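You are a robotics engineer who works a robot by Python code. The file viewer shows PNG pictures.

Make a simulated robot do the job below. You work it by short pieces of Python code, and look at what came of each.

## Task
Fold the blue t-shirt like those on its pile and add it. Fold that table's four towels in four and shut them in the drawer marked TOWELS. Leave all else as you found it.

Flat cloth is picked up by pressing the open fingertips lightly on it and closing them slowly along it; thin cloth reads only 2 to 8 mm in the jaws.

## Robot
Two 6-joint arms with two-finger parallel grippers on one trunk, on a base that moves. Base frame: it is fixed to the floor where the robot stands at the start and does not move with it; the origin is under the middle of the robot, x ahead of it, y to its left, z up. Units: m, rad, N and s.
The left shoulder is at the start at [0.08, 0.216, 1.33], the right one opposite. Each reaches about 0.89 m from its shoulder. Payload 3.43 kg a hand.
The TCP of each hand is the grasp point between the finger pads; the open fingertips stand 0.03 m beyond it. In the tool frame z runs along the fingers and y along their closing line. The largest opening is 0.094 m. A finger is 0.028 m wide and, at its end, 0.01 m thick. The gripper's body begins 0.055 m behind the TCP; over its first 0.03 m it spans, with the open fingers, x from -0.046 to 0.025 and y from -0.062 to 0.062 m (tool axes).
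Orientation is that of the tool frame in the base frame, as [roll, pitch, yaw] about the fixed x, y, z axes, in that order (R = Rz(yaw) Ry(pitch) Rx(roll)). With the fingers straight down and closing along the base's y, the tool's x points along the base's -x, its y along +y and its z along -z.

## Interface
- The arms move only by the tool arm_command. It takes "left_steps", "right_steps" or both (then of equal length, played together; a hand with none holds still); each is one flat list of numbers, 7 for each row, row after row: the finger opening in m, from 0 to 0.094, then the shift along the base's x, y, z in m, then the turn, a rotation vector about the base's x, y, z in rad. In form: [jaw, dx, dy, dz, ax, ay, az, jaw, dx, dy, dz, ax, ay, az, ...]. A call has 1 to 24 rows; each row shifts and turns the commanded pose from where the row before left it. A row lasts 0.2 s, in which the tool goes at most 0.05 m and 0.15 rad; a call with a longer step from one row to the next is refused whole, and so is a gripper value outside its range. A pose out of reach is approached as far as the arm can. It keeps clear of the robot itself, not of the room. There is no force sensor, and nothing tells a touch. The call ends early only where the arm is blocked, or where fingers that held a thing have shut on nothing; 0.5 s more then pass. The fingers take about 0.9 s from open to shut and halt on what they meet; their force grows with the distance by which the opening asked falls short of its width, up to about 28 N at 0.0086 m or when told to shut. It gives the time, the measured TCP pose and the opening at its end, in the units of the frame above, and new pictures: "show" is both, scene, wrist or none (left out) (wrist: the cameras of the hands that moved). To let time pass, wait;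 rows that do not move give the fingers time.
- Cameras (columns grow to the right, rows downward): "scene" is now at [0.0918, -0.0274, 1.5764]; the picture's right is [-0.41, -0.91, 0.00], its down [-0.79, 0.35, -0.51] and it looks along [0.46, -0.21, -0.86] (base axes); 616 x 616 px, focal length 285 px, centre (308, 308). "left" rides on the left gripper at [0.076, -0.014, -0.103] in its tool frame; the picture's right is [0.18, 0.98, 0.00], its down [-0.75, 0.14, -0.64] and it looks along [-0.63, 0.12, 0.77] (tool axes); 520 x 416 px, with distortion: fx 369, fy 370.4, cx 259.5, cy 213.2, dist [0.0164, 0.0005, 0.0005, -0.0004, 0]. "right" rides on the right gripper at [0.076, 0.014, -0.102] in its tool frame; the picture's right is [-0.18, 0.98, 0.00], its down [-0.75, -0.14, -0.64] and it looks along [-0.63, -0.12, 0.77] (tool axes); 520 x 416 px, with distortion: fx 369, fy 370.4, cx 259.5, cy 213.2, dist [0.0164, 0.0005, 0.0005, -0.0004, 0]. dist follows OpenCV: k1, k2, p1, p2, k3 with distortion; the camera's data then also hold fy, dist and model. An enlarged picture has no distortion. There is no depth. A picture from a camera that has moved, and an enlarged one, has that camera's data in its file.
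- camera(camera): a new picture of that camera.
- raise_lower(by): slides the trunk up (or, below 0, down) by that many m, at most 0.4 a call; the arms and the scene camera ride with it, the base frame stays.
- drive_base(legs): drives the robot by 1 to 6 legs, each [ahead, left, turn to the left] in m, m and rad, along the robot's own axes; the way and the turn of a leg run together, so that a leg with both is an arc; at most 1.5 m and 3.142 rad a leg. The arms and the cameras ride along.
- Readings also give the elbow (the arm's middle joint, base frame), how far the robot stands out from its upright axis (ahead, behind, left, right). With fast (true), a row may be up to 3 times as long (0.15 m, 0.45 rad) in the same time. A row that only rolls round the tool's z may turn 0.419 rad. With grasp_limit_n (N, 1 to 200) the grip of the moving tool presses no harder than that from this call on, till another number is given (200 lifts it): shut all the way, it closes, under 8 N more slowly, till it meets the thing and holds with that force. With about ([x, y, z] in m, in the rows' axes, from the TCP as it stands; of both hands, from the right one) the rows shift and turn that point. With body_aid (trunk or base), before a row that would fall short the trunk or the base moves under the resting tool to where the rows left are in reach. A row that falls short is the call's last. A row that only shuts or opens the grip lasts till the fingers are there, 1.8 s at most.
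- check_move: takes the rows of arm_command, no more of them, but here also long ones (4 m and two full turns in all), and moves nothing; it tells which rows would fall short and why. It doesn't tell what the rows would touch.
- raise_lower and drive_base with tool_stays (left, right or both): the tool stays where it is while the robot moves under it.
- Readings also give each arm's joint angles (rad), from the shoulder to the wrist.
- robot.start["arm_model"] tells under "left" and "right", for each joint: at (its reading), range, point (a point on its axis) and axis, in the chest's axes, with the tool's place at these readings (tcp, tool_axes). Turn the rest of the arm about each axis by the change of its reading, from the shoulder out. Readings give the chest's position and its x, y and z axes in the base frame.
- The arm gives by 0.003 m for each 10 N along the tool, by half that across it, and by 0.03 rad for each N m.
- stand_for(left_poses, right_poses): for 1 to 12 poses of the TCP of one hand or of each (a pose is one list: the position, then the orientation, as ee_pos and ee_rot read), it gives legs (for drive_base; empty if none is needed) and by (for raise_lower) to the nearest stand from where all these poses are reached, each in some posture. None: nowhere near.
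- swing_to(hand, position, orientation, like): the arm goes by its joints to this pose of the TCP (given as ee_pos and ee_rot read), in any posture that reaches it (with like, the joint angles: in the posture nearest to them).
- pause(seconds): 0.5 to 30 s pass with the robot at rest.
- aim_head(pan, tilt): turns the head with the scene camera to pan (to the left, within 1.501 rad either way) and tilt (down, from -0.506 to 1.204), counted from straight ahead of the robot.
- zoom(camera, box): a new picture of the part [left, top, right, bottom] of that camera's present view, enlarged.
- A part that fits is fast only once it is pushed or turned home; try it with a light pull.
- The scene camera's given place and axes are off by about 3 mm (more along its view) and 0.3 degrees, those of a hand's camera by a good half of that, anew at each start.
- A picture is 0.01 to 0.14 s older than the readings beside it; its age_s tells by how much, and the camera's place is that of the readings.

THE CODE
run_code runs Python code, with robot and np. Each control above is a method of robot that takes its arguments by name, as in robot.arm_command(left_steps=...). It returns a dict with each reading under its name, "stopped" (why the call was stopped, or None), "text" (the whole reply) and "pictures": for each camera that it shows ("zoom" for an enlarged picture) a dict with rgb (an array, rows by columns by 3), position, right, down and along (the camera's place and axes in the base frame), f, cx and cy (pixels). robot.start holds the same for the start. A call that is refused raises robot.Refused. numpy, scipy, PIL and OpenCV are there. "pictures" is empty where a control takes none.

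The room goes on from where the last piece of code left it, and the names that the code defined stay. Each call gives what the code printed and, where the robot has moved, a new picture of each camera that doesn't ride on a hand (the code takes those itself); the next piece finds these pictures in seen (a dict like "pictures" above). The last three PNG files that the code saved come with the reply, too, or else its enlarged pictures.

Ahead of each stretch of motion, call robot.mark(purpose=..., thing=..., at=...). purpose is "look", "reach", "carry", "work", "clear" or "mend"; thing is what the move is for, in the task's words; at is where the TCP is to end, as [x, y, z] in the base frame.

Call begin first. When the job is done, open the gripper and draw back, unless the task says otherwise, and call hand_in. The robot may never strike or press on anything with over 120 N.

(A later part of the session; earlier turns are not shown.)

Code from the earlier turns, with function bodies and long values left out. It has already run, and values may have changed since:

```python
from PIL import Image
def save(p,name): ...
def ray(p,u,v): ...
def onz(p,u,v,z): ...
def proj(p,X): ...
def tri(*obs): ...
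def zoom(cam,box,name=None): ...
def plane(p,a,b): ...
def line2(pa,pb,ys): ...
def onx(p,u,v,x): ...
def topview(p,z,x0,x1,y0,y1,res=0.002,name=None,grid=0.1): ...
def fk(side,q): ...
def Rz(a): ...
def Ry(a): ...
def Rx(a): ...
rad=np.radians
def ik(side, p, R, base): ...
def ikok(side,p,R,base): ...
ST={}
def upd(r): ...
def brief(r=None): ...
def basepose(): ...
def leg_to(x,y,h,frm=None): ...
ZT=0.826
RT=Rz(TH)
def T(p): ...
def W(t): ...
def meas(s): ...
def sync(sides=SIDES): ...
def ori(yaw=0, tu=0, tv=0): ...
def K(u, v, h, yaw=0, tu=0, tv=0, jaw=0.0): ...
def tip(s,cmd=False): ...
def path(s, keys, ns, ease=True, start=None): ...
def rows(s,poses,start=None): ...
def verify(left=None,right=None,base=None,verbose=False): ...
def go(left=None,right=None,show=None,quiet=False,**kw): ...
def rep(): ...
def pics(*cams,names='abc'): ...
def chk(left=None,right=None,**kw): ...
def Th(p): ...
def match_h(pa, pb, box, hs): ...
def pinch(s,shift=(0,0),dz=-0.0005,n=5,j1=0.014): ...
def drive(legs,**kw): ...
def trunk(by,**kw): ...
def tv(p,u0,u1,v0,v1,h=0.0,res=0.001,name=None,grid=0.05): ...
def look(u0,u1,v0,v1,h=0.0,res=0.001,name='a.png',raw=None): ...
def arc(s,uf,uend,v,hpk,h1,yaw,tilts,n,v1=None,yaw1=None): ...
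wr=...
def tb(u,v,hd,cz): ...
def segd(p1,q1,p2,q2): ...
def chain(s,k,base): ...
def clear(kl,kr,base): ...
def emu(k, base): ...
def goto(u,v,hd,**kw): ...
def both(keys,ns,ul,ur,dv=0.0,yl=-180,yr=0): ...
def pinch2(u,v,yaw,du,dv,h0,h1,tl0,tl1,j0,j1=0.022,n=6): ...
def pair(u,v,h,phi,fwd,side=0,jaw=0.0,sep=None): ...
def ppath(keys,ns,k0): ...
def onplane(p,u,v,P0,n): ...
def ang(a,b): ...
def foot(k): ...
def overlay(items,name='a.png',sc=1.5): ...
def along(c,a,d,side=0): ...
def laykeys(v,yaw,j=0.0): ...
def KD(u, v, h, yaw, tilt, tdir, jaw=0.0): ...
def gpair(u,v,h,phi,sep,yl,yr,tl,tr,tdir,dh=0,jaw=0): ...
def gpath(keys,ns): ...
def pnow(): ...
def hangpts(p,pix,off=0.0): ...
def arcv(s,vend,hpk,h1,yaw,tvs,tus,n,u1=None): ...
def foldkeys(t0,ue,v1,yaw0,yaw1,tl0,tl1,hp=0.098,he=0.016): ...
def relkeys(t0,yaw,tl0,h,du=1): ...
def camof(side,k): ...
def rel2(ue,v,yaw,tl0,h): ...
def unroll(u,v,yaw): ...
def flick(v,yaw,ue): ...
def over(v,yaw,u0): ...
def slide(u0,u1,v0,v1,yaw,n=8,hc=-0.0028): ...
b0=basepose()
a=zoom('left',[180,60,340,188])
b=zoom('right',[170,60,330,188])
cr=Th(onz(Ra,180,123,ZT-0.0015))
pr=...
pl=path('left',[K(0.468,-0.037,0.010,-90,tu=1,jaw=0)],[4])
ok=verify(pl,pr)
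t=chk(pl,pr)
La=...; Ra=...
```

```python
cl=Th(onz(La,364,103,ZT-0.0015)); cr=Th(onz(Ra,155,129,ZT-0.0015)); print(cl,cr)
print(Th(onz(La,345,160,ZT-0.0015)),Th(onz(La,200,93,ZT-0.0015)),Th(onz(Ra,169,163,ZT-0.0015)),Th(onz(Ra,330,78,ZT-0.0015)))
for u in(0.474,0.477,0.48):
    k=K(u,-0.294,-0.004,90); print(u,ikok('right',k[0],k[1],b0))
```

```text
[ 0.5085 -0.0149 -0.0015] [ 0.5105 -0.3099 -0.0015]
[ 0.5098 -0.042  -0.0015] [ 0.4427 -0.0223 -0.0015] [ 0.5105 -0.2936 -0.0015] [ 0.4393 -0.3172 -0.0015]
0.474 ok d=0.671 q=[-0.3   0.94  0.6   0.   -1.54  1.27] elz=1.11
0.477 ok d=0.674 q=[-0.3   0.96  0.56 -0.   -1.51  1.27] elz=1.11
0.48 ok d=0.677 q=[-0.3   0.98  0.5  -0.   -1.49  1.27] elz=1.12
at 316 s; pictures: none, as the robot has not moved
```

```python
J=0.046
pl=[K(0.471,-0.038,0.009,-90,tu=0.5,jaw=0.016),K(0.475,-0.039,0.008,-90,jaw=0.033),K(0.478,-0.039,0.007,-90,jaw=J),K(0.478,-0.039,0.005,-90,jaw=J),K(0.478,-0.039,0.001,-90,jaw=J),K(0.478,-0.039,-0.0036,-90,jaw=J)]
pr=[K(0.473,-0.292,0.005,90,tu=0.2,tv=0.5,jaw=0.04),K(0.477,-0.291,0.005,90,tu=0.5,tv=1,jaw=J),K(0.479,-0.290,0.005,90,tu=0.6,tv=1,jaw=J),K(0.479,-0.290,0.004,90,tu=0.6,tv=1,jaw=J),K(0.479,-0.290,0.001,90,tu=0.6,tv=1,jaw=J),K(0.479,-0.290,-0.0034,90,tu=0.6,tv=1,jaw=J)]
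pl+=pinch2(0.478,-0.039,-90,-0.017,0,-0.0038,-0.004,(0,0),(0,0),J,j1=0.014,n=7)
pr+=pinch2(0.479,-0.290,90,-0.017,0,-0.0036,-0.0038,(0.6,1),(0,0.5),J,j1=0.014,n=7)
ok=verify(pl,pr); t=chk(pl,pr)
if ok and 'short' not in t:
    robot.mark(purpose='mend',thing='green towel, far corners',at=[float(x) for x in pl[-1][0]])
    go(pl,pr)
    La,Ra=wr('c.png')
```

```text
left 16 rows, max step 0.005 turn 0.009 | last ok d=0.632 q=[ 0.02  0.73  1.    0.   -1.73 -1.59] elz=1.04
right 16 rows, max step 0.004 turn 0.010 | last ok d=0.661 q=[-0.31  0.87  0.74 -0.01 -1.6   1.26] elz=1.08
check: every row is in reach
t=320.5 left tip [ 0.4625 -0.0407 -0.0019] err [ 0.0015 -0.0017  0.0021] rot err 0.002 open 0.0061
t=320.5 right tip [ 0.4628 -0.2908 -0.0014] err [ 0.0006 -0.0008  0.0024] rot err 0.007 open 0.0064
at 321 s; pictures: scene, c.png
```

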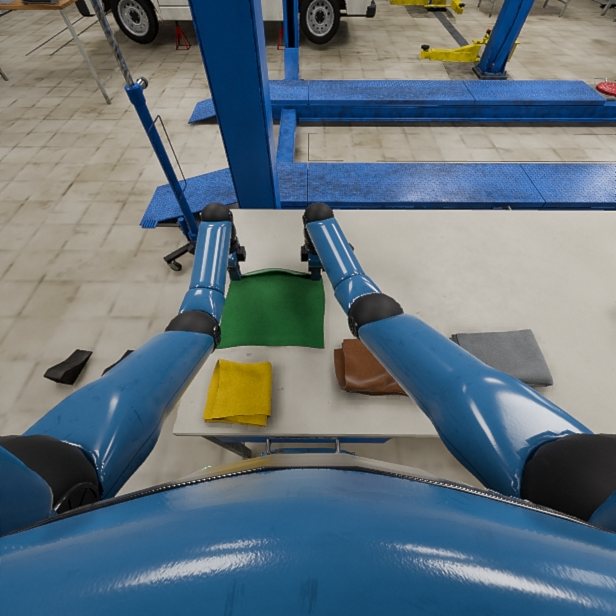

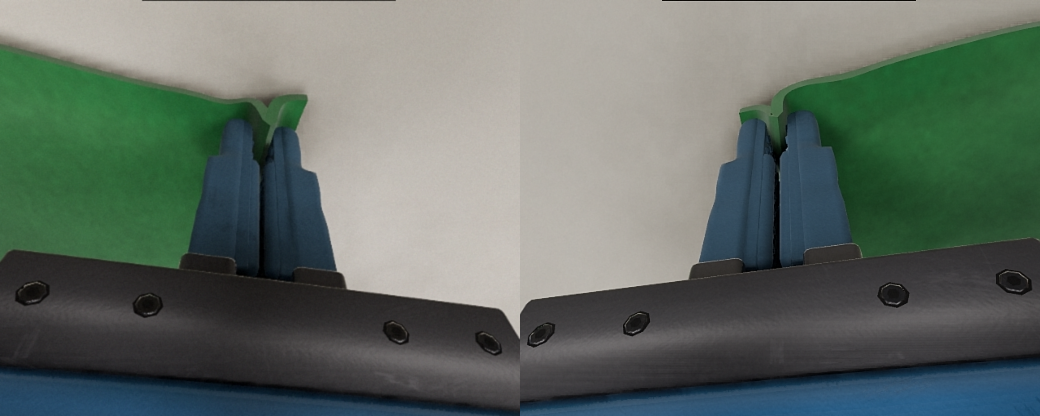

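```python
z=look(0.0,0.55,-0.4,0.05,0.0,0.0007,'a.png')
a=zoom('left',[180,60,340,188]); b=zoom('right',[170,60,330,188])
Image.fromarray(np.hstack([a['rgb'],b['rgb']])).save('c.png')
```

```text
at 321 s; pictures: a.png, c.png
```

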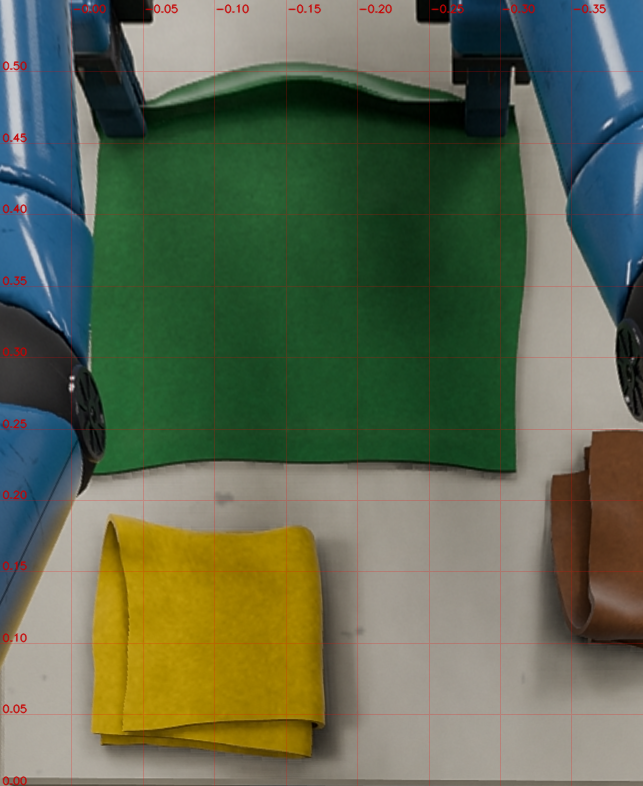

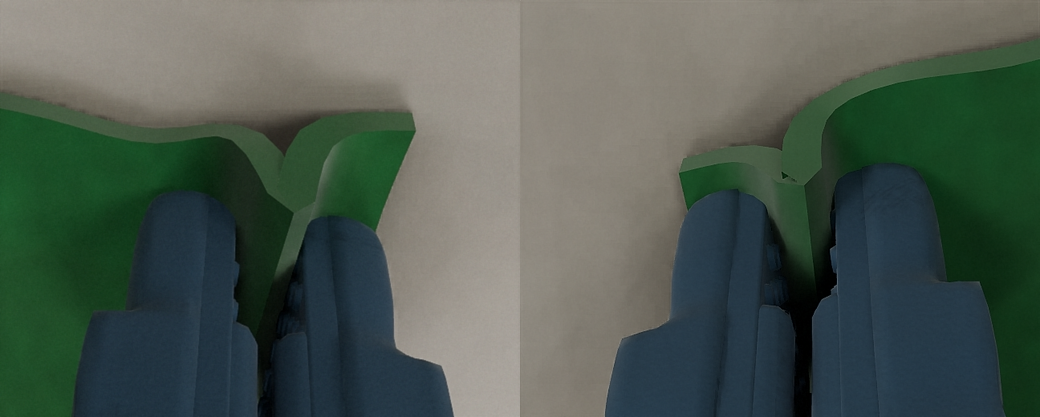

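```python
pl=arc('left',0.37,0.274,-0.039,0.078,0.017,-90,[0,12,27,36,40],12,v1=-0.038)
pr=arc('right',0.37,0.274,-0.290,0.078,0.017,90,[0,12,27,36,40],12,v1=-0.290)
ok=verify(pl,pr); t=chk(pl,pr)
if ok and 'short' not in t:
    robot.mark(purpose='work',thing='green towel, first fold',at=[float(x) for x in pl[-1][0]])
    go(pl,pr)
    La,Ra=wr('c.png')
    z=look(0.0,0.55,-0.4,0.05,0.0,0.0007,'a.png')
```

```text
left 12 rows, max step 0.027 turn 0.101 | last ok d=0.366 q=[ 0.05 -0.25  2.23  0.04 -1.28 -1.62] elz=0.93
right 12 rows, max step 0.027 turn 0.101 | last ok d=0.414 q=[-0.66 -0.07  2.07  0.41 -1.42  0.97] elz=0.93
check: every row is in reach
t=323.4 left tip [ 0.2743 -0.0395  0.0166] err [ 0.0003 -0.0015 -0.0004] rot err 0.003 open 0.0045
t=323.4 right tip [ 0.2736 -0.2915  0.016 ] err [-0.0004 -0.0015 -0.001 ] rot err 0.002 open 0.0045
at 323 s; pictures: scene, c.png, a.png
```

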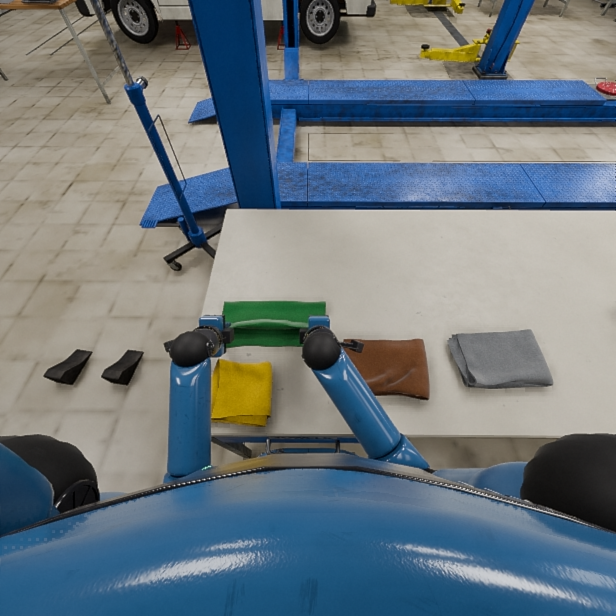

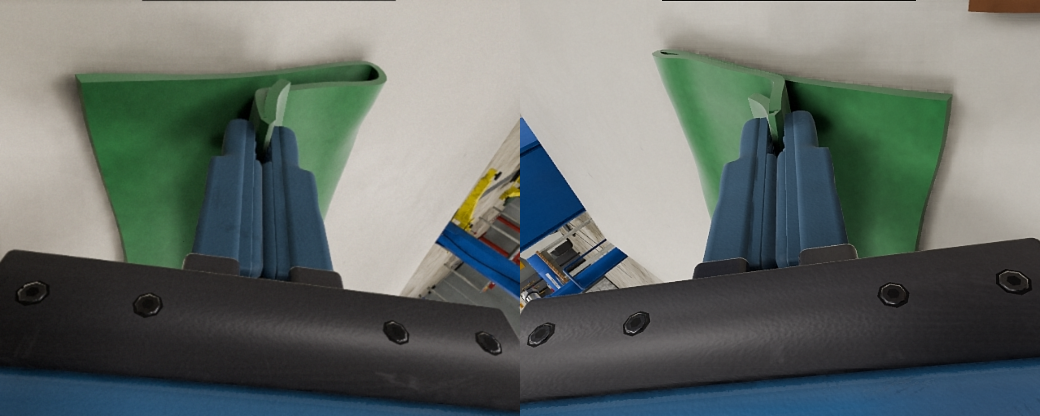

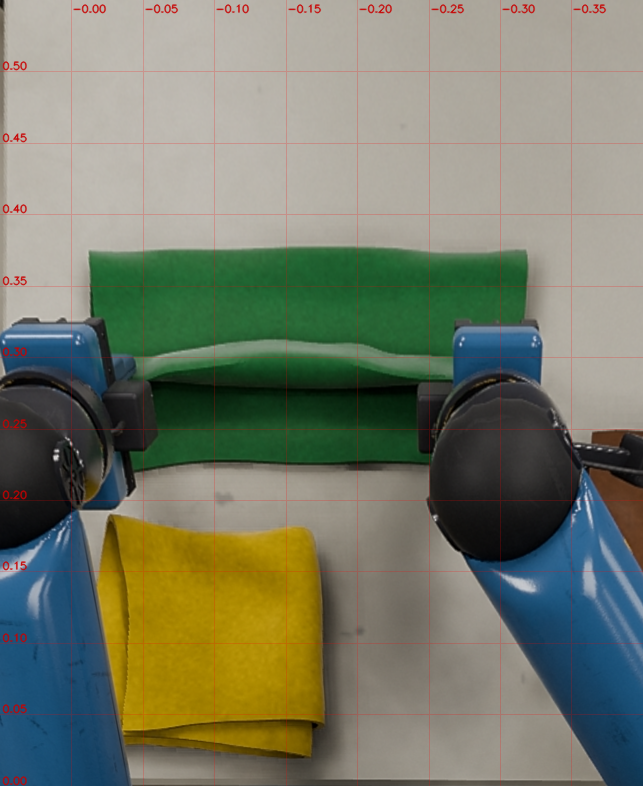

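```python
def opn(s,u,v,h,yaw,tu,js,j0=0.005):
    return [K(u+np.cos(rad(tu))*(j-j0)/2,v,h+np.sin(rad(tu))*(j-j0)/2,yaw,tu=tu,jaw=j) for j in js]
js=[0.02,0.04,0.06,0.068]
pl=opn('left',0.272,-0.038,0.016,-90,40,js); pr=opn('right',0.272,-0.290,0.016,90,40,js)
ok=verify(pl,pr); t=chk(pl,pr)
if ok and 'short' not in t:
    robot.mark(purpose='clear',thing='green towel',at=[float(x) for x in pl[-1][0]])
    go(pl,pr)
    La,Ra=wr('c.png')
    z=look(0.0,0.55,-0.4,0.05,0.0,0.0007,'a.png')
```

```text
left 4 rows, max step 0.010 turn 0.000 | last ok d=0.368 q=[ 0.05 -0.17  2.23  0.03 -1.36 -1.61] elz=0.93
right 4 rows, max step 0.010 turn 0.000 | last ok d=0.415 q=[-0.62 -0.01  2.06  0.38 -1.46  1.03] elz=0.93
check: every row is in reach
t=324.5 left tip [ 0.2965 -0.0392  0.0358] err [ 0.0005 -0.0012 -0.0004] rot err 0.004 open 0.0675
t=324.5 right tip [ 0.2961 -0.291   0.0355] err [-0.0001 -0.0011 -0.0008] rot err 0.005 open 0.0675
at 325 s; pictures: scene, c.png, a.png
```

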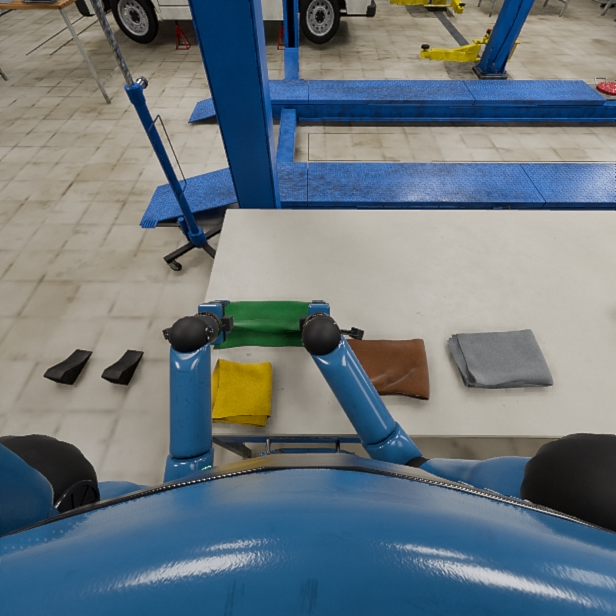

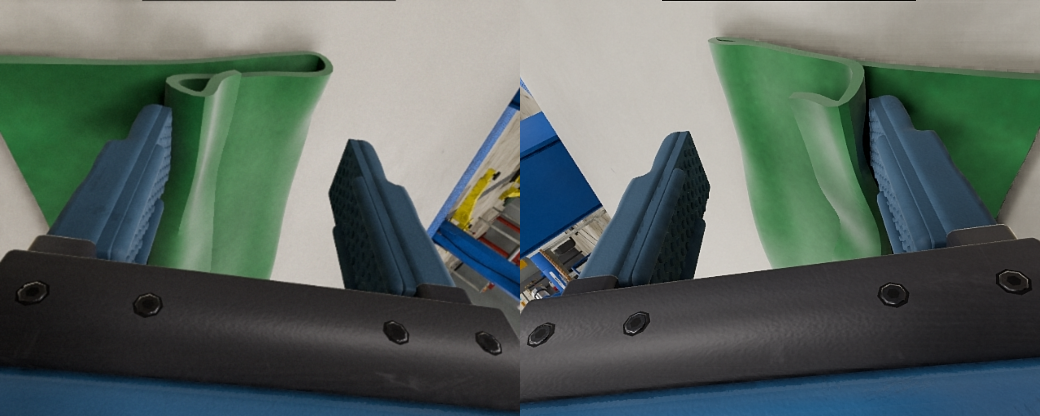

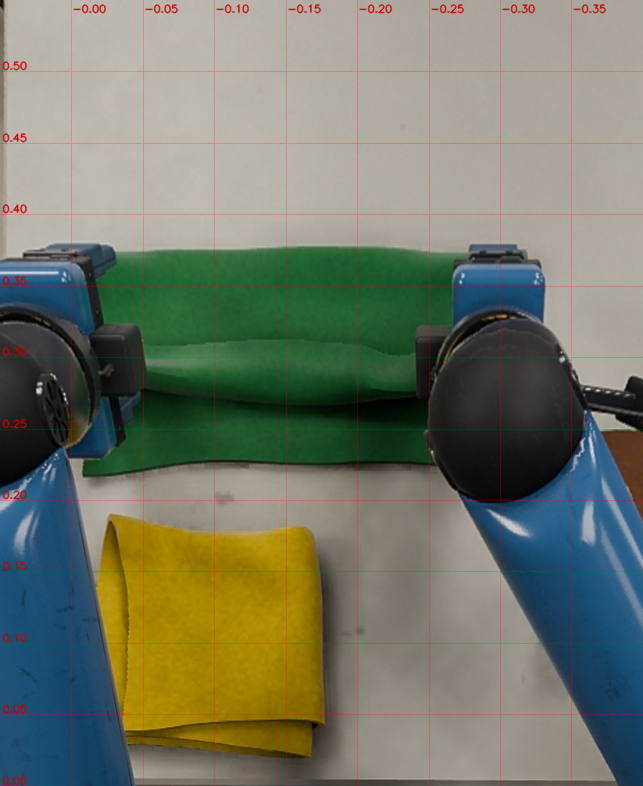

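```python
a=zoom('left',[120,20,345,200]); b=zoom('right',[170,10,395,190])
Image.fromarray(np.hstack([a['rgb'],b['rgb']])).save('c.png')
# side profile on the towel's edge planes
def onv(p,x,y,v):
    o,d=ray(p,x,y); o2=T(o); d2=RT.T@d; q=o2+d2*(v-o2[1])/d2[1]; q[2]-=ZT; return q
for nm,(x,y) in dict(tipflap=(238,73),mid=(210,90),crease=(168,82),fold=(328,64),top=(260,72)).items(): print(nm,onv(La,x,y,-0.014))
for nm,(x,y) in dict(tipflap=(272,95),mid=(320,104),crease=(342,78),fold=(192,40),top=(290,54)).items(): print(nm,onv(Ra,x,y,-0.313))
```

```text
tipflap [ 0.2944 -0.014   0.018 ]
mid [ 0.2744 -0.014   0.0284]
crease [ 0.2637 -0.014   0.019 ]
fold [ 0.347 -0.014  0.019]
top [ 0.3047 -0.014   0.0192]
tipflap [ 0.2896 -0.313   0.0292]
mid [ 0.2679 -0.313   0.0302]
crease [ 0.2718 -0.313   0.0094]
fold [ 0.3909 -0.313  -0.0197]
top [ 0.3097 -0.313  -0.0092]
at 325 s; pictures: c.png
```

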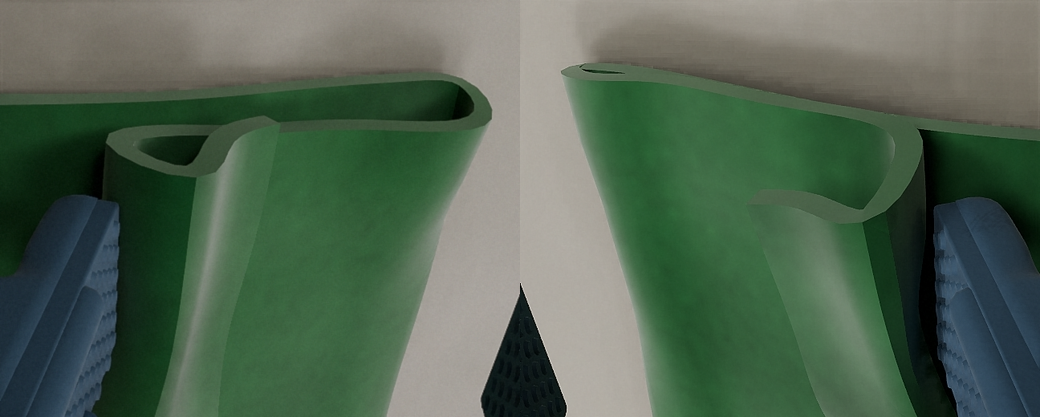

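```python
pl=path('left',[K(0.250,-0.038,0.056,-90,tu=38,jaw=0.068)],[4])
pr=path('right',[K(0.250,-0.290,0.056,90,tu=38,jaw=0.068)],[4])
ok=verify(pl,pr); t=chk(pl,pr)
if ok and 'short' not in t:
    robot.mark(purpose='clear',thing='green towel',at=[float(x) for x in pl[-1][0]])
    go(pl,pr)
    La,Ra=wr('c.png')
    z=look(0.0,0.55,-0.4,0.05,0.0,0.0007,'a.png')
```

```text
left 4 rows, max step 0.016 turn 0.011 | last ok d=0.322 q=[ 0.06 -0.26  2.39  0.03 -1.47 -1.62] elz=0.93
right 4 rows, max step 0.016 turn 0.011 | last ok d=0.375 q=[-0.69 -0.06  2.21  0.4  -1.6   1.  ] elz=0.93
check: every row is in reach
t=326.0 left tip [ 0.2506 -0.0392  0.0555] err [ 0.0006 -0.0012 -0.0005] rot err 0.003 open 0.0675
t=326.0 right tip [ 0.2502 -0.2917  0.0551] err [ 0.0002 -0.0017 -0.0009] rot err 0.006 open 0.0675
at 326 s; pictures: scene, c.png, a.png
```

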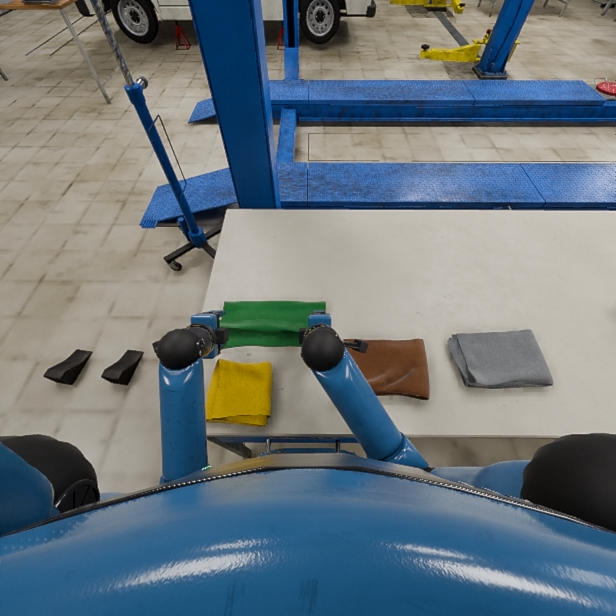

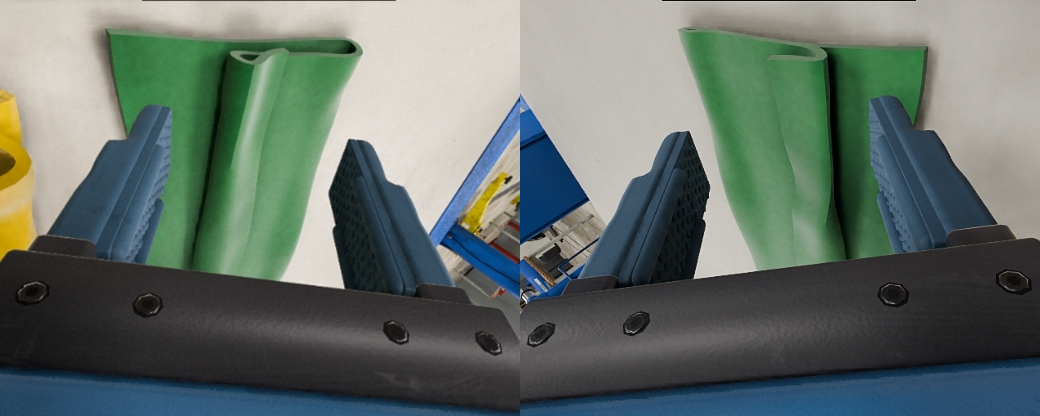

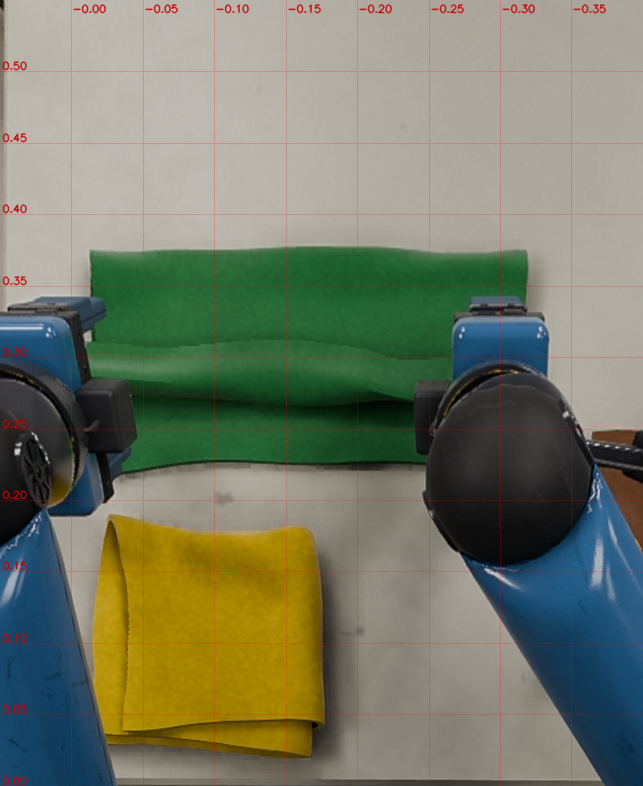

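```python
a0,b0z=a,b
a=zoom('left',[200,10,370,146]); b=zoom('right',[150,10,320,146])
Image.fromarray(np.hstack([a['rgb'],b['rgb']])).save('c.png')
sz=zoom('scene',[210,270,340,400],'b.png')
```

```text
at 326 s; pictures: c.png, b.png
```

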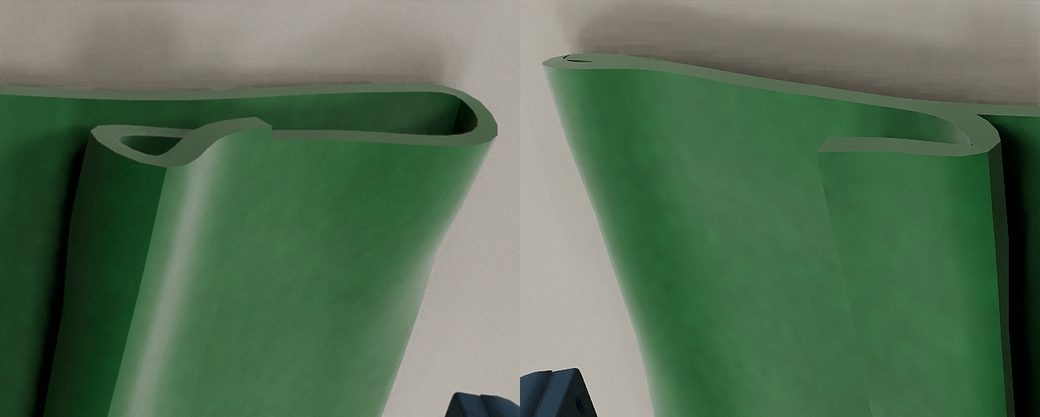

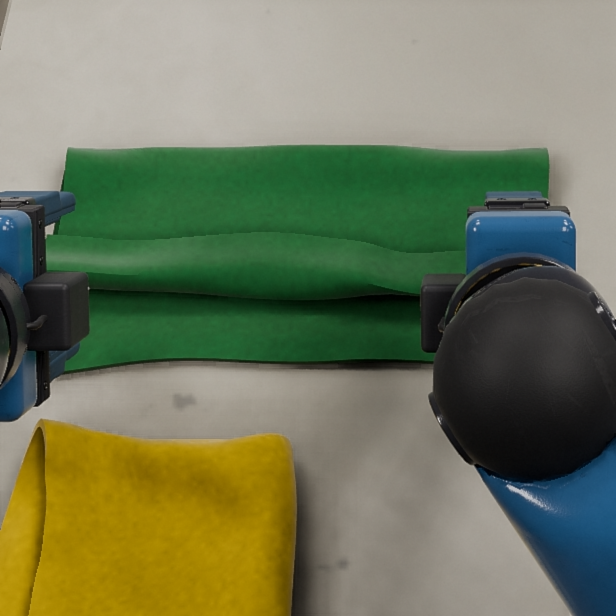

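```python
def Tt(X): q=T(X[0]); q[2]-=ZT; return np.round(q,4),X[1]
print('L flap corner',Tt(tri((a,272,131),(a0,279,123))))
print('L crease',Tt(tri((a,92,131),(a0,107,140))))
print('L loop top',Tt(tri((a,167,166),(a0,196,176))))
print('L fold',Tt(tri((a,497,131),(a0,492,113),(sz,67,149))))
print('R fold',Tt(tri((b,23,65),(b0z,41,73),(sz,549,150))))
for h in(0.003,0.006,0.01,0.014,0.018):
    print(h,'R flap corner',Th(onz(b,298,152,ZT+h)),'R edge',Th(onz(b,345,380,ZT+h)),'L corner',Th(onz(a,272,131,ZT+h)),'L edge',Th(onz(a,205,400,ZT+h)))
    print('   scene edge',[np.round(Th(onz(sz,x,y,ZT+h))[:2],3) for x,y in((60,235),(150,239),(280,232),(400,251),(455,250))])
for s,v,yaw in(('left',-0.04,-90),('right',-0.285,90)):
    for u,h in((0.32,0.004),(0.295,0.015),(0.27,0.025),(0.25,0.02)):
        for tu in(0,4,8,12,16):
            k=K(u,v,h,yaw,tu=tu); r=ikok(s,k[0],k[1],b0)
            if r.startswith('ok'): print(s,u,h,tu,r); break
```

```text
L flap corner (array([ 0.3084, -0.021 ,  0.0035]), [0.0001, 0.0001])
L crease (array([ 0.2754, -0.0231, -0.0038]), [0.0009, 0.0009])
L loop top (array([ 0.2917, -0.0297, -0.0011]), [0.002, 0.002])
L fold (array([ 0.3623, -0.0194,  0.013 ]), [0.0013, 0.0014, 0.0027])
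R fold (array([ 0.3746, -0.319 , -0.0035]), [0.0006, 0.0009, 0.0015])
0.003 R flap corner [ 0.2955 -0.3071  0.003 ] R edge [ 0.295  -0.2629  0.003 ] L corner [ 0.309  -0.0213  0.003 ] L edge [ 0.3072 -0.0755  0.003 ]
   scene edge [array([ 0.309, -0.02 ]), array([ 0.306, -0.075]), array([ 0.311, -0.154]), array([ 0.298, -0.227]), array([ 0.298, -0.26 ])]
0.006 R flap corner [ 0.2927 -0.3083  0.006 ] R edge [ 0.2922 -0.265   0.006 ] L corner [ 0.3059 -0.0201  0.006 ] L edge [ 0.3041 -0.0732  0.006 ]
   scene edge [array([ 0.307, -0.021]), array([ 0.304, -0.076]), array([ 0.309, -0.154]), array([ 0.296, -0.227]), array([ 0.297, -0.26 ])]
0.01 R flap corner [ 0.2889 -0.31    0.01  ] R edge [ 0.2885 -0.2678  0.01  ] L corner [ 0.3018 -0.0185  0.01  ] L edge [ 0.3001 -0.0702  0.01  ]
   scene edge [array([ 0.304, -0.022]), array([ 0.302, -0.077]), array([ 0.307, -0.155]), array([ 0.294, -0.228]), array([ 0.294, -0.261])]
0.014 R flap corner [ 0.2852 -0.3116  0.014 ] R edge [ 0.2847 -0.2706  0.014 ] L corner [ 0.2978 -0.017   0.014 ] L edge [ 0.2961 -0.0671  0.014 ]
   scene edge [array([ 0.302, -0.023]), array([ 0.299, -0.078]), array([ 0.304, -0.155]), array([ 0.291, -0.228]), array([ 0.292, -0.261])]
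0.018 R flap corner [ 0.2814 -0.3132  0.018 ] R edge [ 0.281  -0.2735  0.018 ] L corner [ 0.2937 -0.0154  0.018 ] L edge [ 0.2921 -0.0641  0.018 ]
   scene edge [array([ 0.3  , -0.025]), array([ 0.297, -0.079]), array([ 0.302, -0.156]), array([ 0.289, -0.228]), array([ 0.29 , -0.261])]
left 0.32 0.004 4 ok d=0.486 q=[ 0.03  0.27  1.78  0.   -1.98 -1.6 ] elz=0.95
left 0.295 0.015 8 ok d=0.445 q=[ 0.03  0.17  1.95  0.   -1.98 -1.6 ] elz=0.94
left 0.27 0.025 12 ok d=0.406 q=[ 0.03  0.08  2.09  0.01 -1.96 -1.6 ] elz=0.93
left 0.25 0.02 12 ok d=0.392 q=[ 0.03  0.02  2.14  0.01 -1.95 -1.6 ] elz=0.93
right 0.32 0.004 0 ok d=0.538 q=[-0.42  0.42  1.55  0.   -1.97  1.16] elz=0.97
right 0.295 0.015 4 ok d=0.499 q=[-0.45  0.33  1.73  0.03 -1.99  1.13] elz=0.96
right 0.27 0.025 12 ok d=0.451 q=[-0.52  0.21  1.92  0.11 -1.95  1.11] elz=0.94
right 0.25 0.02 12 ok d=0.439 q=[-0.54  0.16  1.97  0.12 -1.95  1.08] elz=0.94
at 326 s; pictures: none, as the robot has not moved
```

```python
def flick(s,e,v,yaw,v0):
    ks=[K(e+0.005,(v+v0*0.3)/1.3,0.042,yaw,tu=18,jaw=0.015),K(e+0.021,v,0.016,yaw,tu=8,jaw=0.0),K(e+0.019,v,0.003,yaw,tu=5,jaw=0),
        K(e+0.003,v,0.004,yaw,tu=7,jaw=0),K(e-0.015,v,0.009,yaw,tu=10,jaw=0),K(e-0.032,v,0.021,yaw,tu=14,jaw=0),K(e-0.036,v,0.04,yaw,tu=18,jaw=0)]
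    return path(s,ks,[4,2,2,2,2,2,2])
pl=flick('left',0.303,-0.075,-90,-0.038); pr=flick('right',0.292,-0.255,90,-0.29)
ok=verify(pl,pr); t=chk(pl,pr); print(min(clear(x,y,b0) for x,y in zip(pl,pr)))
if ok and 'short' not in t:
    robot.mark(purpose='mend',thing='green towel, turned-back edge',at=[float(x) for x in pl[-1][0]])
    go(pl,pr)
    La,Ra=wr('c.png')
    z=look(0.0,0.55,-0.4,0.05,0.0,0.0007,'a.png')
```

```text
left 16 rows, max step 0.022 turn 0.092 | last ok d=0.380 q=[-0.07  0.02  2.19 -0.02 -1.9  -1.51] elz=0.93
right 16 rows, max step 0.018 turn 0.092 | last ok d=0.434 q=[-0.63  0.18  1.99  0.19 -1.91  1.03] elz=0.94
check: every row is in reach
0.1803357978882729
t=329.7 left tip [ 0.2671 -0.0758  0.039 ] err [ 0.0001 -0.0009 -0.001 ] rot err 0.002 open 0.0
t=329.7 right tip [ 0.2557 -0.2564  0.0397] err [-0.0002 -0.0015 -0.0003] rot err 0.003 open 0.0
at 330 s; pictures: scene, c.png, a.png
```

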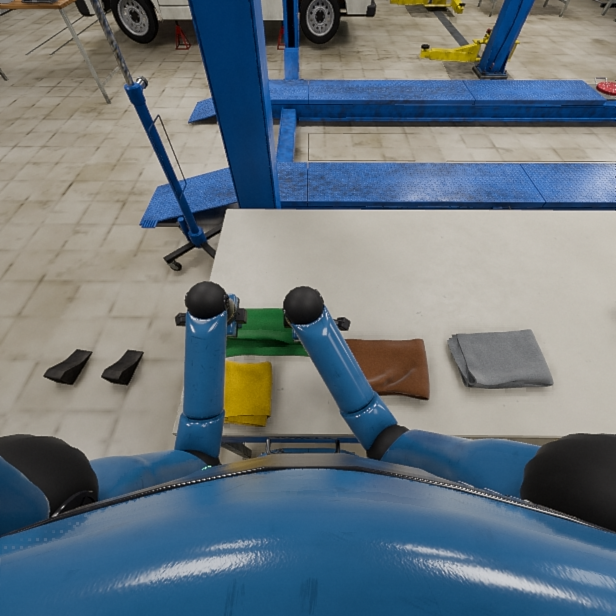

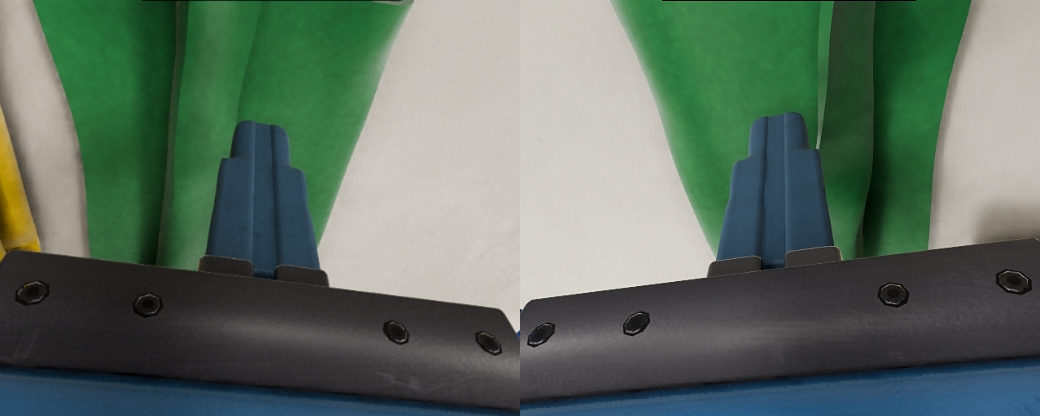

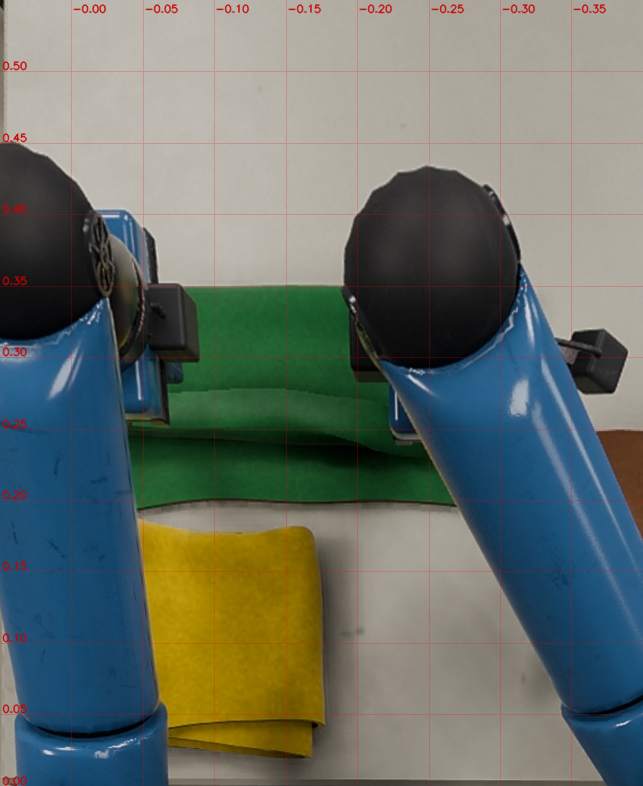

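```python
a=zoom('left',[20,0,420,320]); b=zoom('right',[100,0,500,320])
Image.fromarray(np.hstack([a['rgb'],b['rgb']])).save('c.png')
sz=zoom('scene',[215,285,325,395],'b.png')
```

```text
at 330 s; pictures: c.png, b.png
```

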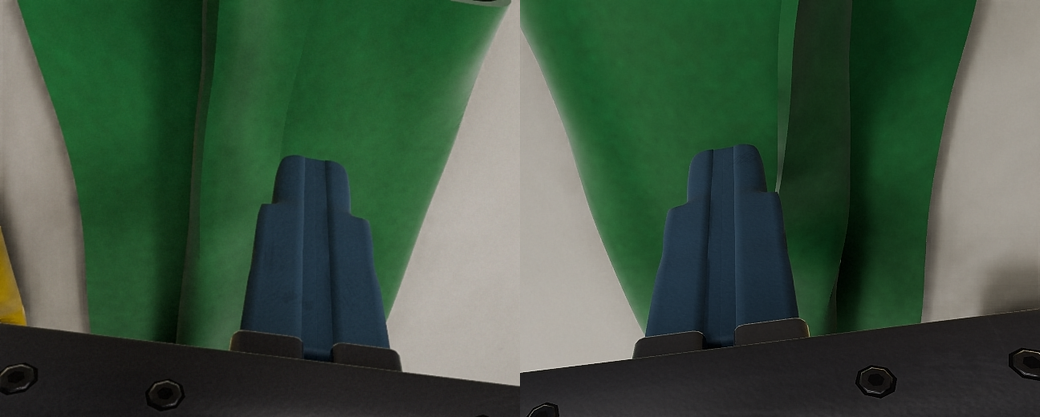

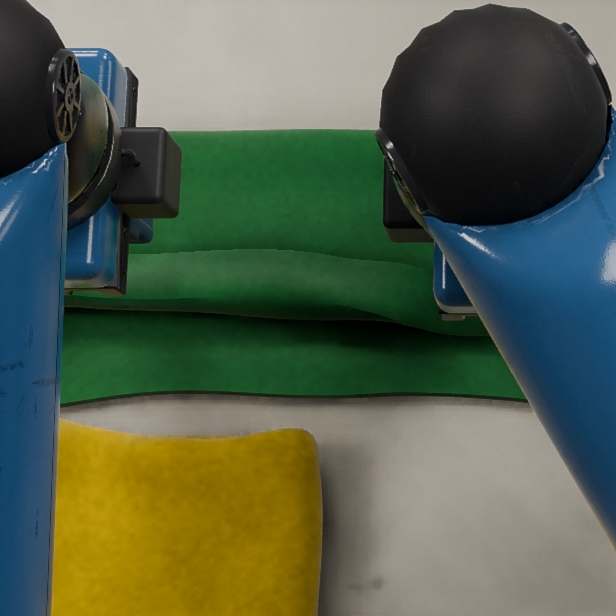

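```python
for h in(0.005,0.012,0.018,0.024,0.03):
    print(h,'R edge',[np.round(Th(onz(b,x,y,ZT+h))[:2],3) for x,y in((272,5),(264,100),(258,180))],'scene',[np.round(Th(onz(sz,x,y,ZT+h))[:2],3) for x,y in((140,253),(260,249),(350,257),(430,266))])
print('crease R',[np.round(Th(onz(b,x,y,ZT+0.006))[:2],3) for x,y in((331,5),(330,100),(328,220),(312,310))])
print('near R',[np.round(Th(onz(b,x,y,ZT-0.002))[:2],3) for x,y in((455,2),(420,150),(405,300))])
print('fold R',[np.round(Th(onz(b,x,y,ZT+0.004))[:2],3) for x,y in((2,30),(60,170),(122,330))])
print('edge L',[np.round(Th(onz(a,x,y,ZT+0.007))[:2],3) for x,y in((308,20),(290,100),(281,150))])
print('crease L',[np.round(Th(onz(a,x,y,ZT+0.006))[:2],3) for x,y in((203,5),(193,180),(180,320))])
print('near L',[np.round(Th(onz(a,x,y,ZT-0.002))[:2],3) for x,y in((20,2),(72,170),(90,330))])
print('scene crease',[np.round(Th(onz(sz,x,y,ZT+0.006))[:2],3) for x,y in((70,308),(260,318),(380,320),(470,334))])
```

```text
0.005 R edge [array([ 0.238, -0.3  ]), array([ 0.243, -0.272]), array([ 0.249, -0.241])] scene [array([ 0.273, -0.075]), array([ 0.275, -0.135]), array([ 0.271, -0.18 ]), array([ 0.266, -0.221])]
0.012 R edge [array([ 0.236, -0.301]), array([ 0.241, -0.274]), array([ 0.247, -0.245])] scene [array([ 0.269, -0.077]), array([ 0.272, -0.136]), array([ 0.267, -0.181]), array([ 0.262, -0.221])]
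0.018 R edge [array([ 0.235, -0.302]), array([ 0.24 , -0.277]), array([ 0.245, -0.249])] scene [array([ 0.266, -0.078]), array([ 0.268, -0.137]), array([ 0.264, -0.182]), array([ 0.259, -0.222])]
0.024 R edge [array([ 0.233, -0.304]), array([ 0.238, -0.279]), array([ 0.243, -0.252])] scene [array([ 0.263, -0.08 ]), array([ 0.265, -0.138]), array([ 0.261, -0.183]), array([ 0.256, -0.222])]
0.03 R edge [array([ 0.232, -0.305]), array([ 0.237, -0.281]), array([ 0.241, -0.256])] scene [array([ 0.26 , -0.081]), array([ 0.262, -0.139]), array([ 0.258, -0.183]), array([ 0.253, -0.222])]
crease R [array([ 0.221, -0.298]), array([ 0.222, -0.27 ]), array([ 0.224, -0.224]), array([ 0.232, -0.174])]
near R [array([ 0.188, -0.293]), array([ 0.193, -0.248]), array([ 0.193, -0.177])]
fold R [array([ 0.337, -0.303]), array([ 0.338, -0.246]), array([ 0.342, -0.143])]
edge L [array([ 0.269, -0.034]), array([ 0.267, -0.059]), array([ 0.267, -0.077])]
crease L [array([ 0.237, -0.033]), array([ 0.236, -0.09 ]), array([ 0.233, -0.161])]
near L [array([ 0.19, -0.04]), array([ 0.197, -0.091]), array([ 0.195, -0.171])]
scene crease [array([ 0.242, -0.045]), array([ 0.237, -0.138]), array([ 0.236, -0.197]), array([ 0.228, -0.241])]
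at 330 s; pictures: none, as the robot has not moved
```

```python
pr=path('right',[K(0.268,-0.268,0.026,90,tu=14,jaw=0),K(0.262,-0.275,0.011,90,tu=11,jaw=0),K(0.235,-0.278,0.011,90,tu=13,jaw=0),K(0.212,-0.28,0.008,90,tu=14,jaw=0)],[2,2,2,3])
ok=verify(None,pr); t=chk(None,pr)
if ok and 'short' not in t:
    robot.mark(purpose='mend',thing='green towel, turned-back edge',at=[float(x) for x in pr[-1][0]])
    go(None,pr)
    La,Ra=wr('c.png')
    sz=zoom('scene',[215,285,325,395],'b.png')
```

```text
right 9 rows, max step 0.016 turn 0.039 | last ok d=0.415 q=[-0.62  0.05  2.06  0.15 -1.91  1.01] elz=0.93
check: every row is in reach
t=332.0 left tip [ 0.2674 -0.0758  0.0389] err [ 0.0004 -0.0008 -0.0011] rot err 0.002 open 0.0
t=332.0 right tip [ 0.2118 -0.2814  0.0074] err [-0.     -0.0014 -0.0006] rot err 0.005 open 0.0
at 332 s; pictures: scene, c.png, b.png
```

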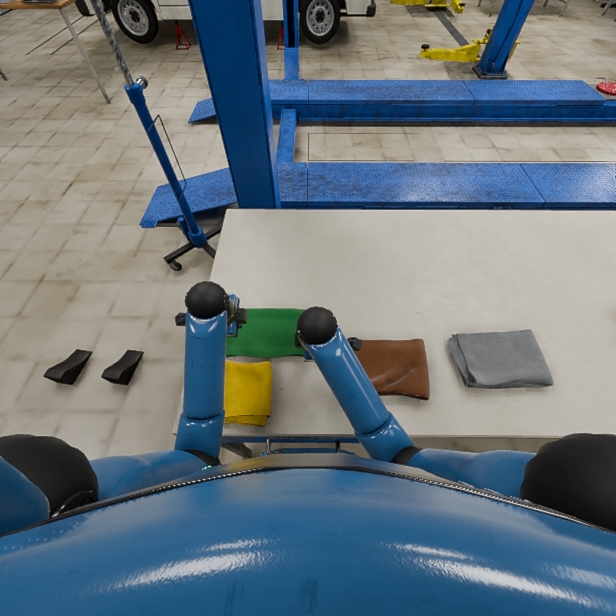

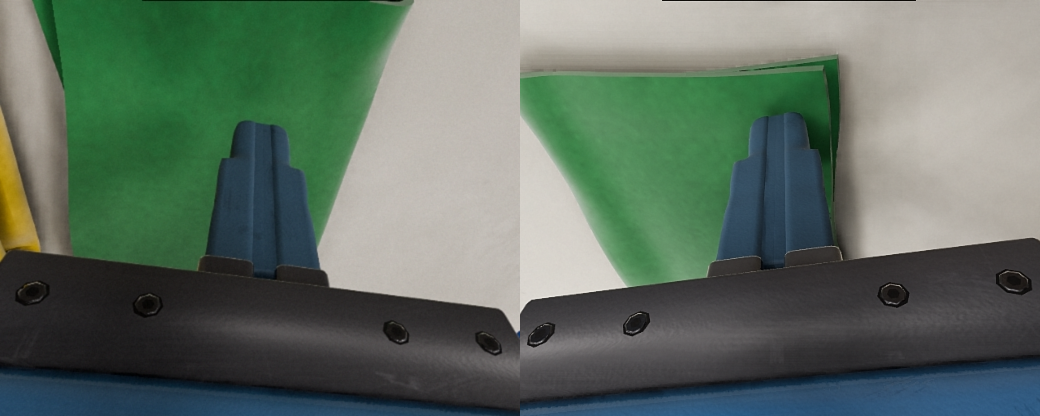

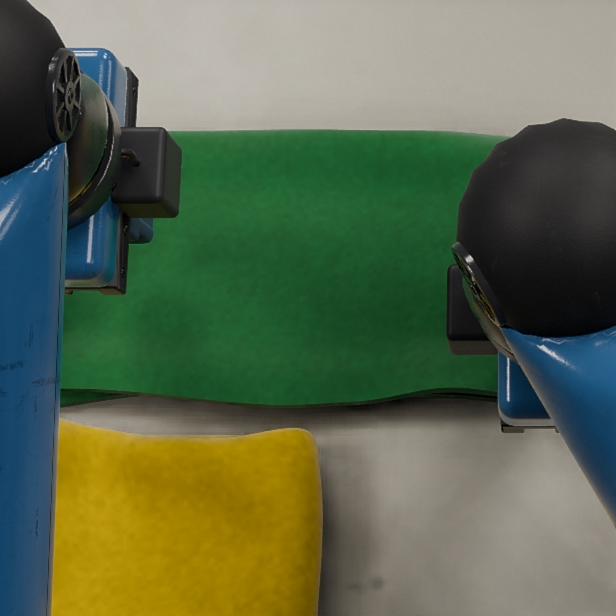

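```python
print('R end',[np.round(Th(onz(Ra,x,y,ZT+h)),4) for x,y,h in((303,68,0.002),(318,57,-0.002),(150,74,0.001),(5,76,0.004))])
for tu in(0,4,6,8,10):
    k=K(0.265,-0.28,0.0,0,tu=tu); k2=K(0.265,-0.28,0.02,0,tu=tu); print(tu,ikok('left',k[0],k[1],b0),ikok('left',k2[0],k2[1],b0))
for v,h,tvv in((-0.24,0.04,-8),(-0.16,0.085,-22),(-0.1,0.06,-34),(-0.075,0.025,-40)):
    for tu in(0,5,10,15,20,25,30,35):
        k=K(0.265,v,h,0,tu=tu,tv=tvv); r=ikok('left',k[0],k[1],b0)
        if r.startswith('ok'): print(v,h,tvv,tu,r); break
```

```text
R end [array([ 0.1908, -0.3108,  0.002 ]), array([ 0.1858, -0.3127, -0.002 ]), array([ 0.2522, -0.3144,  0.001 ]), array([ 0.3199, -0.321 ,  0.004 ])]
0 BAD['wrist'] d=0.508 q=[-0.53  0.33  1.69  0.   -2.01  0.53] elz=0.96 BAD['wrist'] d=0.500 q=[-0.53  0.34  1.72  0.   -2.07  0.53] elz=0.96
4 ok d=0.496 q=[-0.55  0.29  1.74 -0.04 -1.97  0.53] elz=0.95 BAD['wrist'] d=0.487 q=[-0.55  0.31  1.78 -0.04 -2.03  0.53] elz=0.96
6 ok d=0.490 q=[-0.56  0.27  1.76 -0.06 -1.94  0.53] elz=0.95 BAD['wrist'] d=0.481 q=[-0.56  0.29  1.8  -0.06 -2.    0.53] elz=0.95
8 ok d=0.485 q=[-0.57  0.25  1.79 -0.08 -1.92  0.54] elz=0.95 ok d=0.476 q=[-0.57  0.27  1.83 -0.08 -1.98  0.53] elz=0.95
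10 ok d=0.479 q=[-0.58  0.23  1.81 -0.1  -1.89  0.54] elz=0.95 ok d=0.470 q=[-0.58  0.25  1.85 -0.1  -1.95  0.53] elz=0.95
-0.24 0.04 -8 10 ok d=0.431 q=[-0.42  0.19  2.    0.06 -1.97  0.44] elz=0.94
-0.16 0.085 -22 15 ok d=0.376 q=[-0.06  0.11  2.2   0.4  -1.99  0.24] elz=0.93
-0.1 0.06 -34 15 ok d=0.412 q=[ 0.24  0.08  2.07  0.69 -1.95  0.01] elz=0.93
-0.075 0.025 -40 10 ok d=0.463 q=[ 0.34  0.11  1.87  0.78 -1.97 -0.08] elz=0.93
at 332 s; pictures: none, as the robot has not moved
```

```python
for cz in(1.34,1.36,1.39):
    bb=(b0[0],b0[1],b0[2],cz); print(cz)
    for v,h,tvv in((-0.28,0.02,0),(-0.24,0.04,-8),(-0.16,0.085,-22),(-0.1,0.06,-34),(-0.075,0.025,-40)):
        for tu in(0,2,4,6,8,10,15,20,25,30,35):
            k=K(0.265,v,h,0,tu=tu,tv=tvv); r=ikok('left',k[0],k[1],bb)
            if r.startswith('ok'): print('  ',v,h,tvv,tu,r); break
    for st in((-0.50,-0.55,15),(-0.46,-0.62,20)):
        B=tb(*st,cz); print('  stand',st)
        for nm,s,k in(('brown','right',K(0.17,-0.575,0,0,tv=10)),('grey','right',K(0.195,-0.89,0,0,tv=10)),('yellow','left',K(0.10,-0.17,0,0,tv=10)),
                      ('touch','right',K(-0.15,-0.12,0.10,0,tv=14)),('end','right',K(-0.15,-0.35,-0.11,0,tv=25)),('touchS','right',K(-0.15,-0.10,0.0,0,tv=14)),('endS','right',K(-0.15,-0.22,-0.11,0,tv=25))):
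            print('     ',nm,ikok(s,k[0],k[1],B))
print({k:v for k,v in ST.items() if 'out' in k or 'stand' in k})
```

```text
1.34
   -0.28 0.02 0 0 ok d=0.522 q=[-0.53  0.3   1.62  0.   -1.93  0.53] elz=1.01
   -0.24 0.04 -8 0 ok d=0.486 q=[-0.38  0.23  1.78  0.14 -1.96  0.44] elz=1.00
   -0.16 0.085 -22 6 ok d=0.426 q=[-0.06  0.13  2.02  0.41 -1.99  0.24] elz=0.99
   -0.1 0.06 -34 2 ok d=0.471 q=[ 0.21  0.14  1.84  0.65 -2.    0.05] elz=0.99
   -0.075 0.025 -40 0 ok d=0.515 q=[ 0.31  0.16  1.66  0.72 -1.96 -0.08] elz=0.99
  stand (-0.5, -0.55, 15)
      brown ok d=0.619 q=[ 0.04  0.59  1.1  -0.17 -1.64 -0.24] elz=1.06
      grey ok d=0.658 q=[ 0.59  0.77  0.77 -0.17 -1.59  0.33] elz=1.11
      yellow ok d=0.653 q=[-0.07  0.74  0.82 -0.17 -1.53 -0.18] elz=1.10
      touch ok d=0.629 q=[-0.94  0.79  1.02 -0.09 -1.59 -1.21] elz=1.11
      end ok d=0.547 q=[-0.66  0.02  1.51 -0.28 -1.19 -0.87] elz=0.98
      touchS FAR 0.683
      endS ok d=0.625 q=[-0.83  0.36  1.05 -0.23 -1.03 -1.01] elz=1.01
  stand (-0.46, -0.62, 20)
      brown ok d=0.586 q=[-0.01  0.46  1.3  -0.16 -1.7  -0.38] elz=1.03
      grey ok d=0.595 q=[ 0.61  0.5   1.25 -0.17 -1.79  0.23] elz=1.04
      yellow ok d=0.651 q=[-0.04  0.73  0.84 -0.17 -1.52 -0.31] elz=1.10
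      touch ok d=0.666 q=[-0.97  0.97  0.68 -0.06 -1.41 -1.31] elz=1.17
      end ok d=0.561 q=[-0.79  0.08  1.44 -0.2  -1.13 -1.08] elz=0.98
      touchS FAR 0.718
      endS ok d=0.649 q=[-0.89  0.49  0.86 -0.17 -0.93 -1.17] elz=1.04
1.36
   -0.28 0.02 0 0 ok d=0.533 q=[-0.53  0.29  1.58 -0.   -1.87  0.53] elz=1.02
   -0.24 0.04 -8 0 ok d=0.496 q=[-0.38  0.22  1.74  0.14 -1.9   0.43] elz=1.01
   -0.16 0.085 -22 2 ok d=0.449 q=[-0.05  0.15  1.93  0.42 -1.99  0.24] elz=1.01
   -0.1 0.06 -34 0 ok d=0.488 q=[ 0.21  0.15  1.77  0.64 -1.97  0.03] elz=1.01
   -0.075 0.025 -40 0 ok d=0.527 q=[ 0.31  0.16  1.6   0.71 -1.92 -0.12] elz=1.01
  stand (-0.5, -0.55, 15)
      brown ok d=0.628 q=[ 0.04  0.59  1.03 -0.17 -1.58 -0.23] elz=1.08
      grey ok d=0.667 q=[ 0.59  0.79  0.66 -0.17 -1.51  0.35] elz=1.13
      yellow ok d=0.662 q=[-0.07  0.76  0.72 -0.17 -1.45 -0.17] elz=1.12
      touch ok d=0.636 q=[-0.94  0.79  0.97 -0.09 -1.53 -1.21] elz=1.13
      end ok d=0.562 q=[-0.66  0.03  1.43 -0.29 -1.12 -0.85] elz=1.00
      touchS FAR 0.691
      endS ok d=0.639 q=[-0.83  0.39  0.95 -0.24 -0.96 -0.99] elz=1.04
  stand (-0.46, -0.62, 20)
      brown ok d=0.596 q=[-0.01  0.46  1.24 -0.16 -1.64 -0.37] elz=1.05
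      grey ok d=0.605 q=[ 0.61  0.49  1.19 -0.17 -1.73  0.24] elz=1.06
      yellow ok d=0.660 q=[-0.04  0.75  0.74 -0.17 -1.44 -0.29] elz=1.12
      touch ok d=0.672 q=[-0.97  0.98  0.6  -0.06 -1.34 -1.31] elz=1.19
      end ok d=0.576 q=[-0.79  0.09  1.36 -0.21 -1.06 -1.07] elz=1.00
      touchS FAR 0.726
      endS ok d=0.662 q=[-0.89  0.52  0.72 -0.18 -0.84 -1.15] elz=1.06
1.39
   -0.28 0.02 0 0 ok d=0.549 q=[-0.53  0.28  1.5   0.   -1.78  0.53] elz=1.05
   -0.24 0.04 -8 0 ok d=0.513 q=[-0.38  0.2   1.67  0.13 -1.81  0.42] elz=1.04
   -0.16 0.085 -22 0 ok d=0.471 q=[-0.05  0.14  1.84  0.41 -1.93  0.21] elz=1.04
   -0.1 0.06 -34 0 ok d=0.506 q=[ 0.21  0.13  1.7   0.62 -1.9  -0.02] elz=1.04
   -0.075 0.025 -40 0 ok d=0.546 q=[ 0.31  0.15  1.51  0.69 -1.84 -0.18] elz=1.04
  stand (-0.5, -0.55, 15)
      brown ok d=0.643 q=[ 0.04  0.6   0.91 -0.17 -1.48 -0.21] elz=1.11
      grey FAR 0.681
      yellow ok d=0.677 q=[-0.07  0.82  0.51 -0.18 -1.3  -0.14] elz=1.17
      touch ok d=0.646 q=[-0.94  0.78  0.89 -0.09 -1.44 -1.2 ] elz=1.16
      end ok d=0.586 q=[-0.66  0.06  1.31 -0.3  -1.03 -0.81] elz=1.03
      touchS FAR 0.705
      endS ok d=0.659 q=[-0.83  0.44  0.76 -0.27 -0.82 -0.95] elz=1.08
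  stand (-0.46, -0.62, 20)
      brown ok d=0.612 q=[-0.01  0.46  1.14 -0.16 -1.55 -0.36] elz=1.08
      grey ok d=0.621 q=[ 0.61  0.5   1.08 -0.17 -1.63  0.26] elz=1.09
      yellow ok d=0.675 q=[-0.04  0.8   0.55 -0.17 -1.3  -0.27] elz=1.16
      touch FAR 0.681
      end ok d=0.599 q=[-0.79  0.12  1.23 -0.22 -0.96 -1.04] elz=1.03
      touchS FAR 0.739
      endS FAR 0.682
{'stands out': [0.49, 0.36, 0.31, 0.33], "left joints allow a turn about the tool's z of": [1.396, -4.363], "right joints allow a turn about the tool's z of": [4.014, -1.92]}
at 332 s; pictures: none, as the robot has not moved
```

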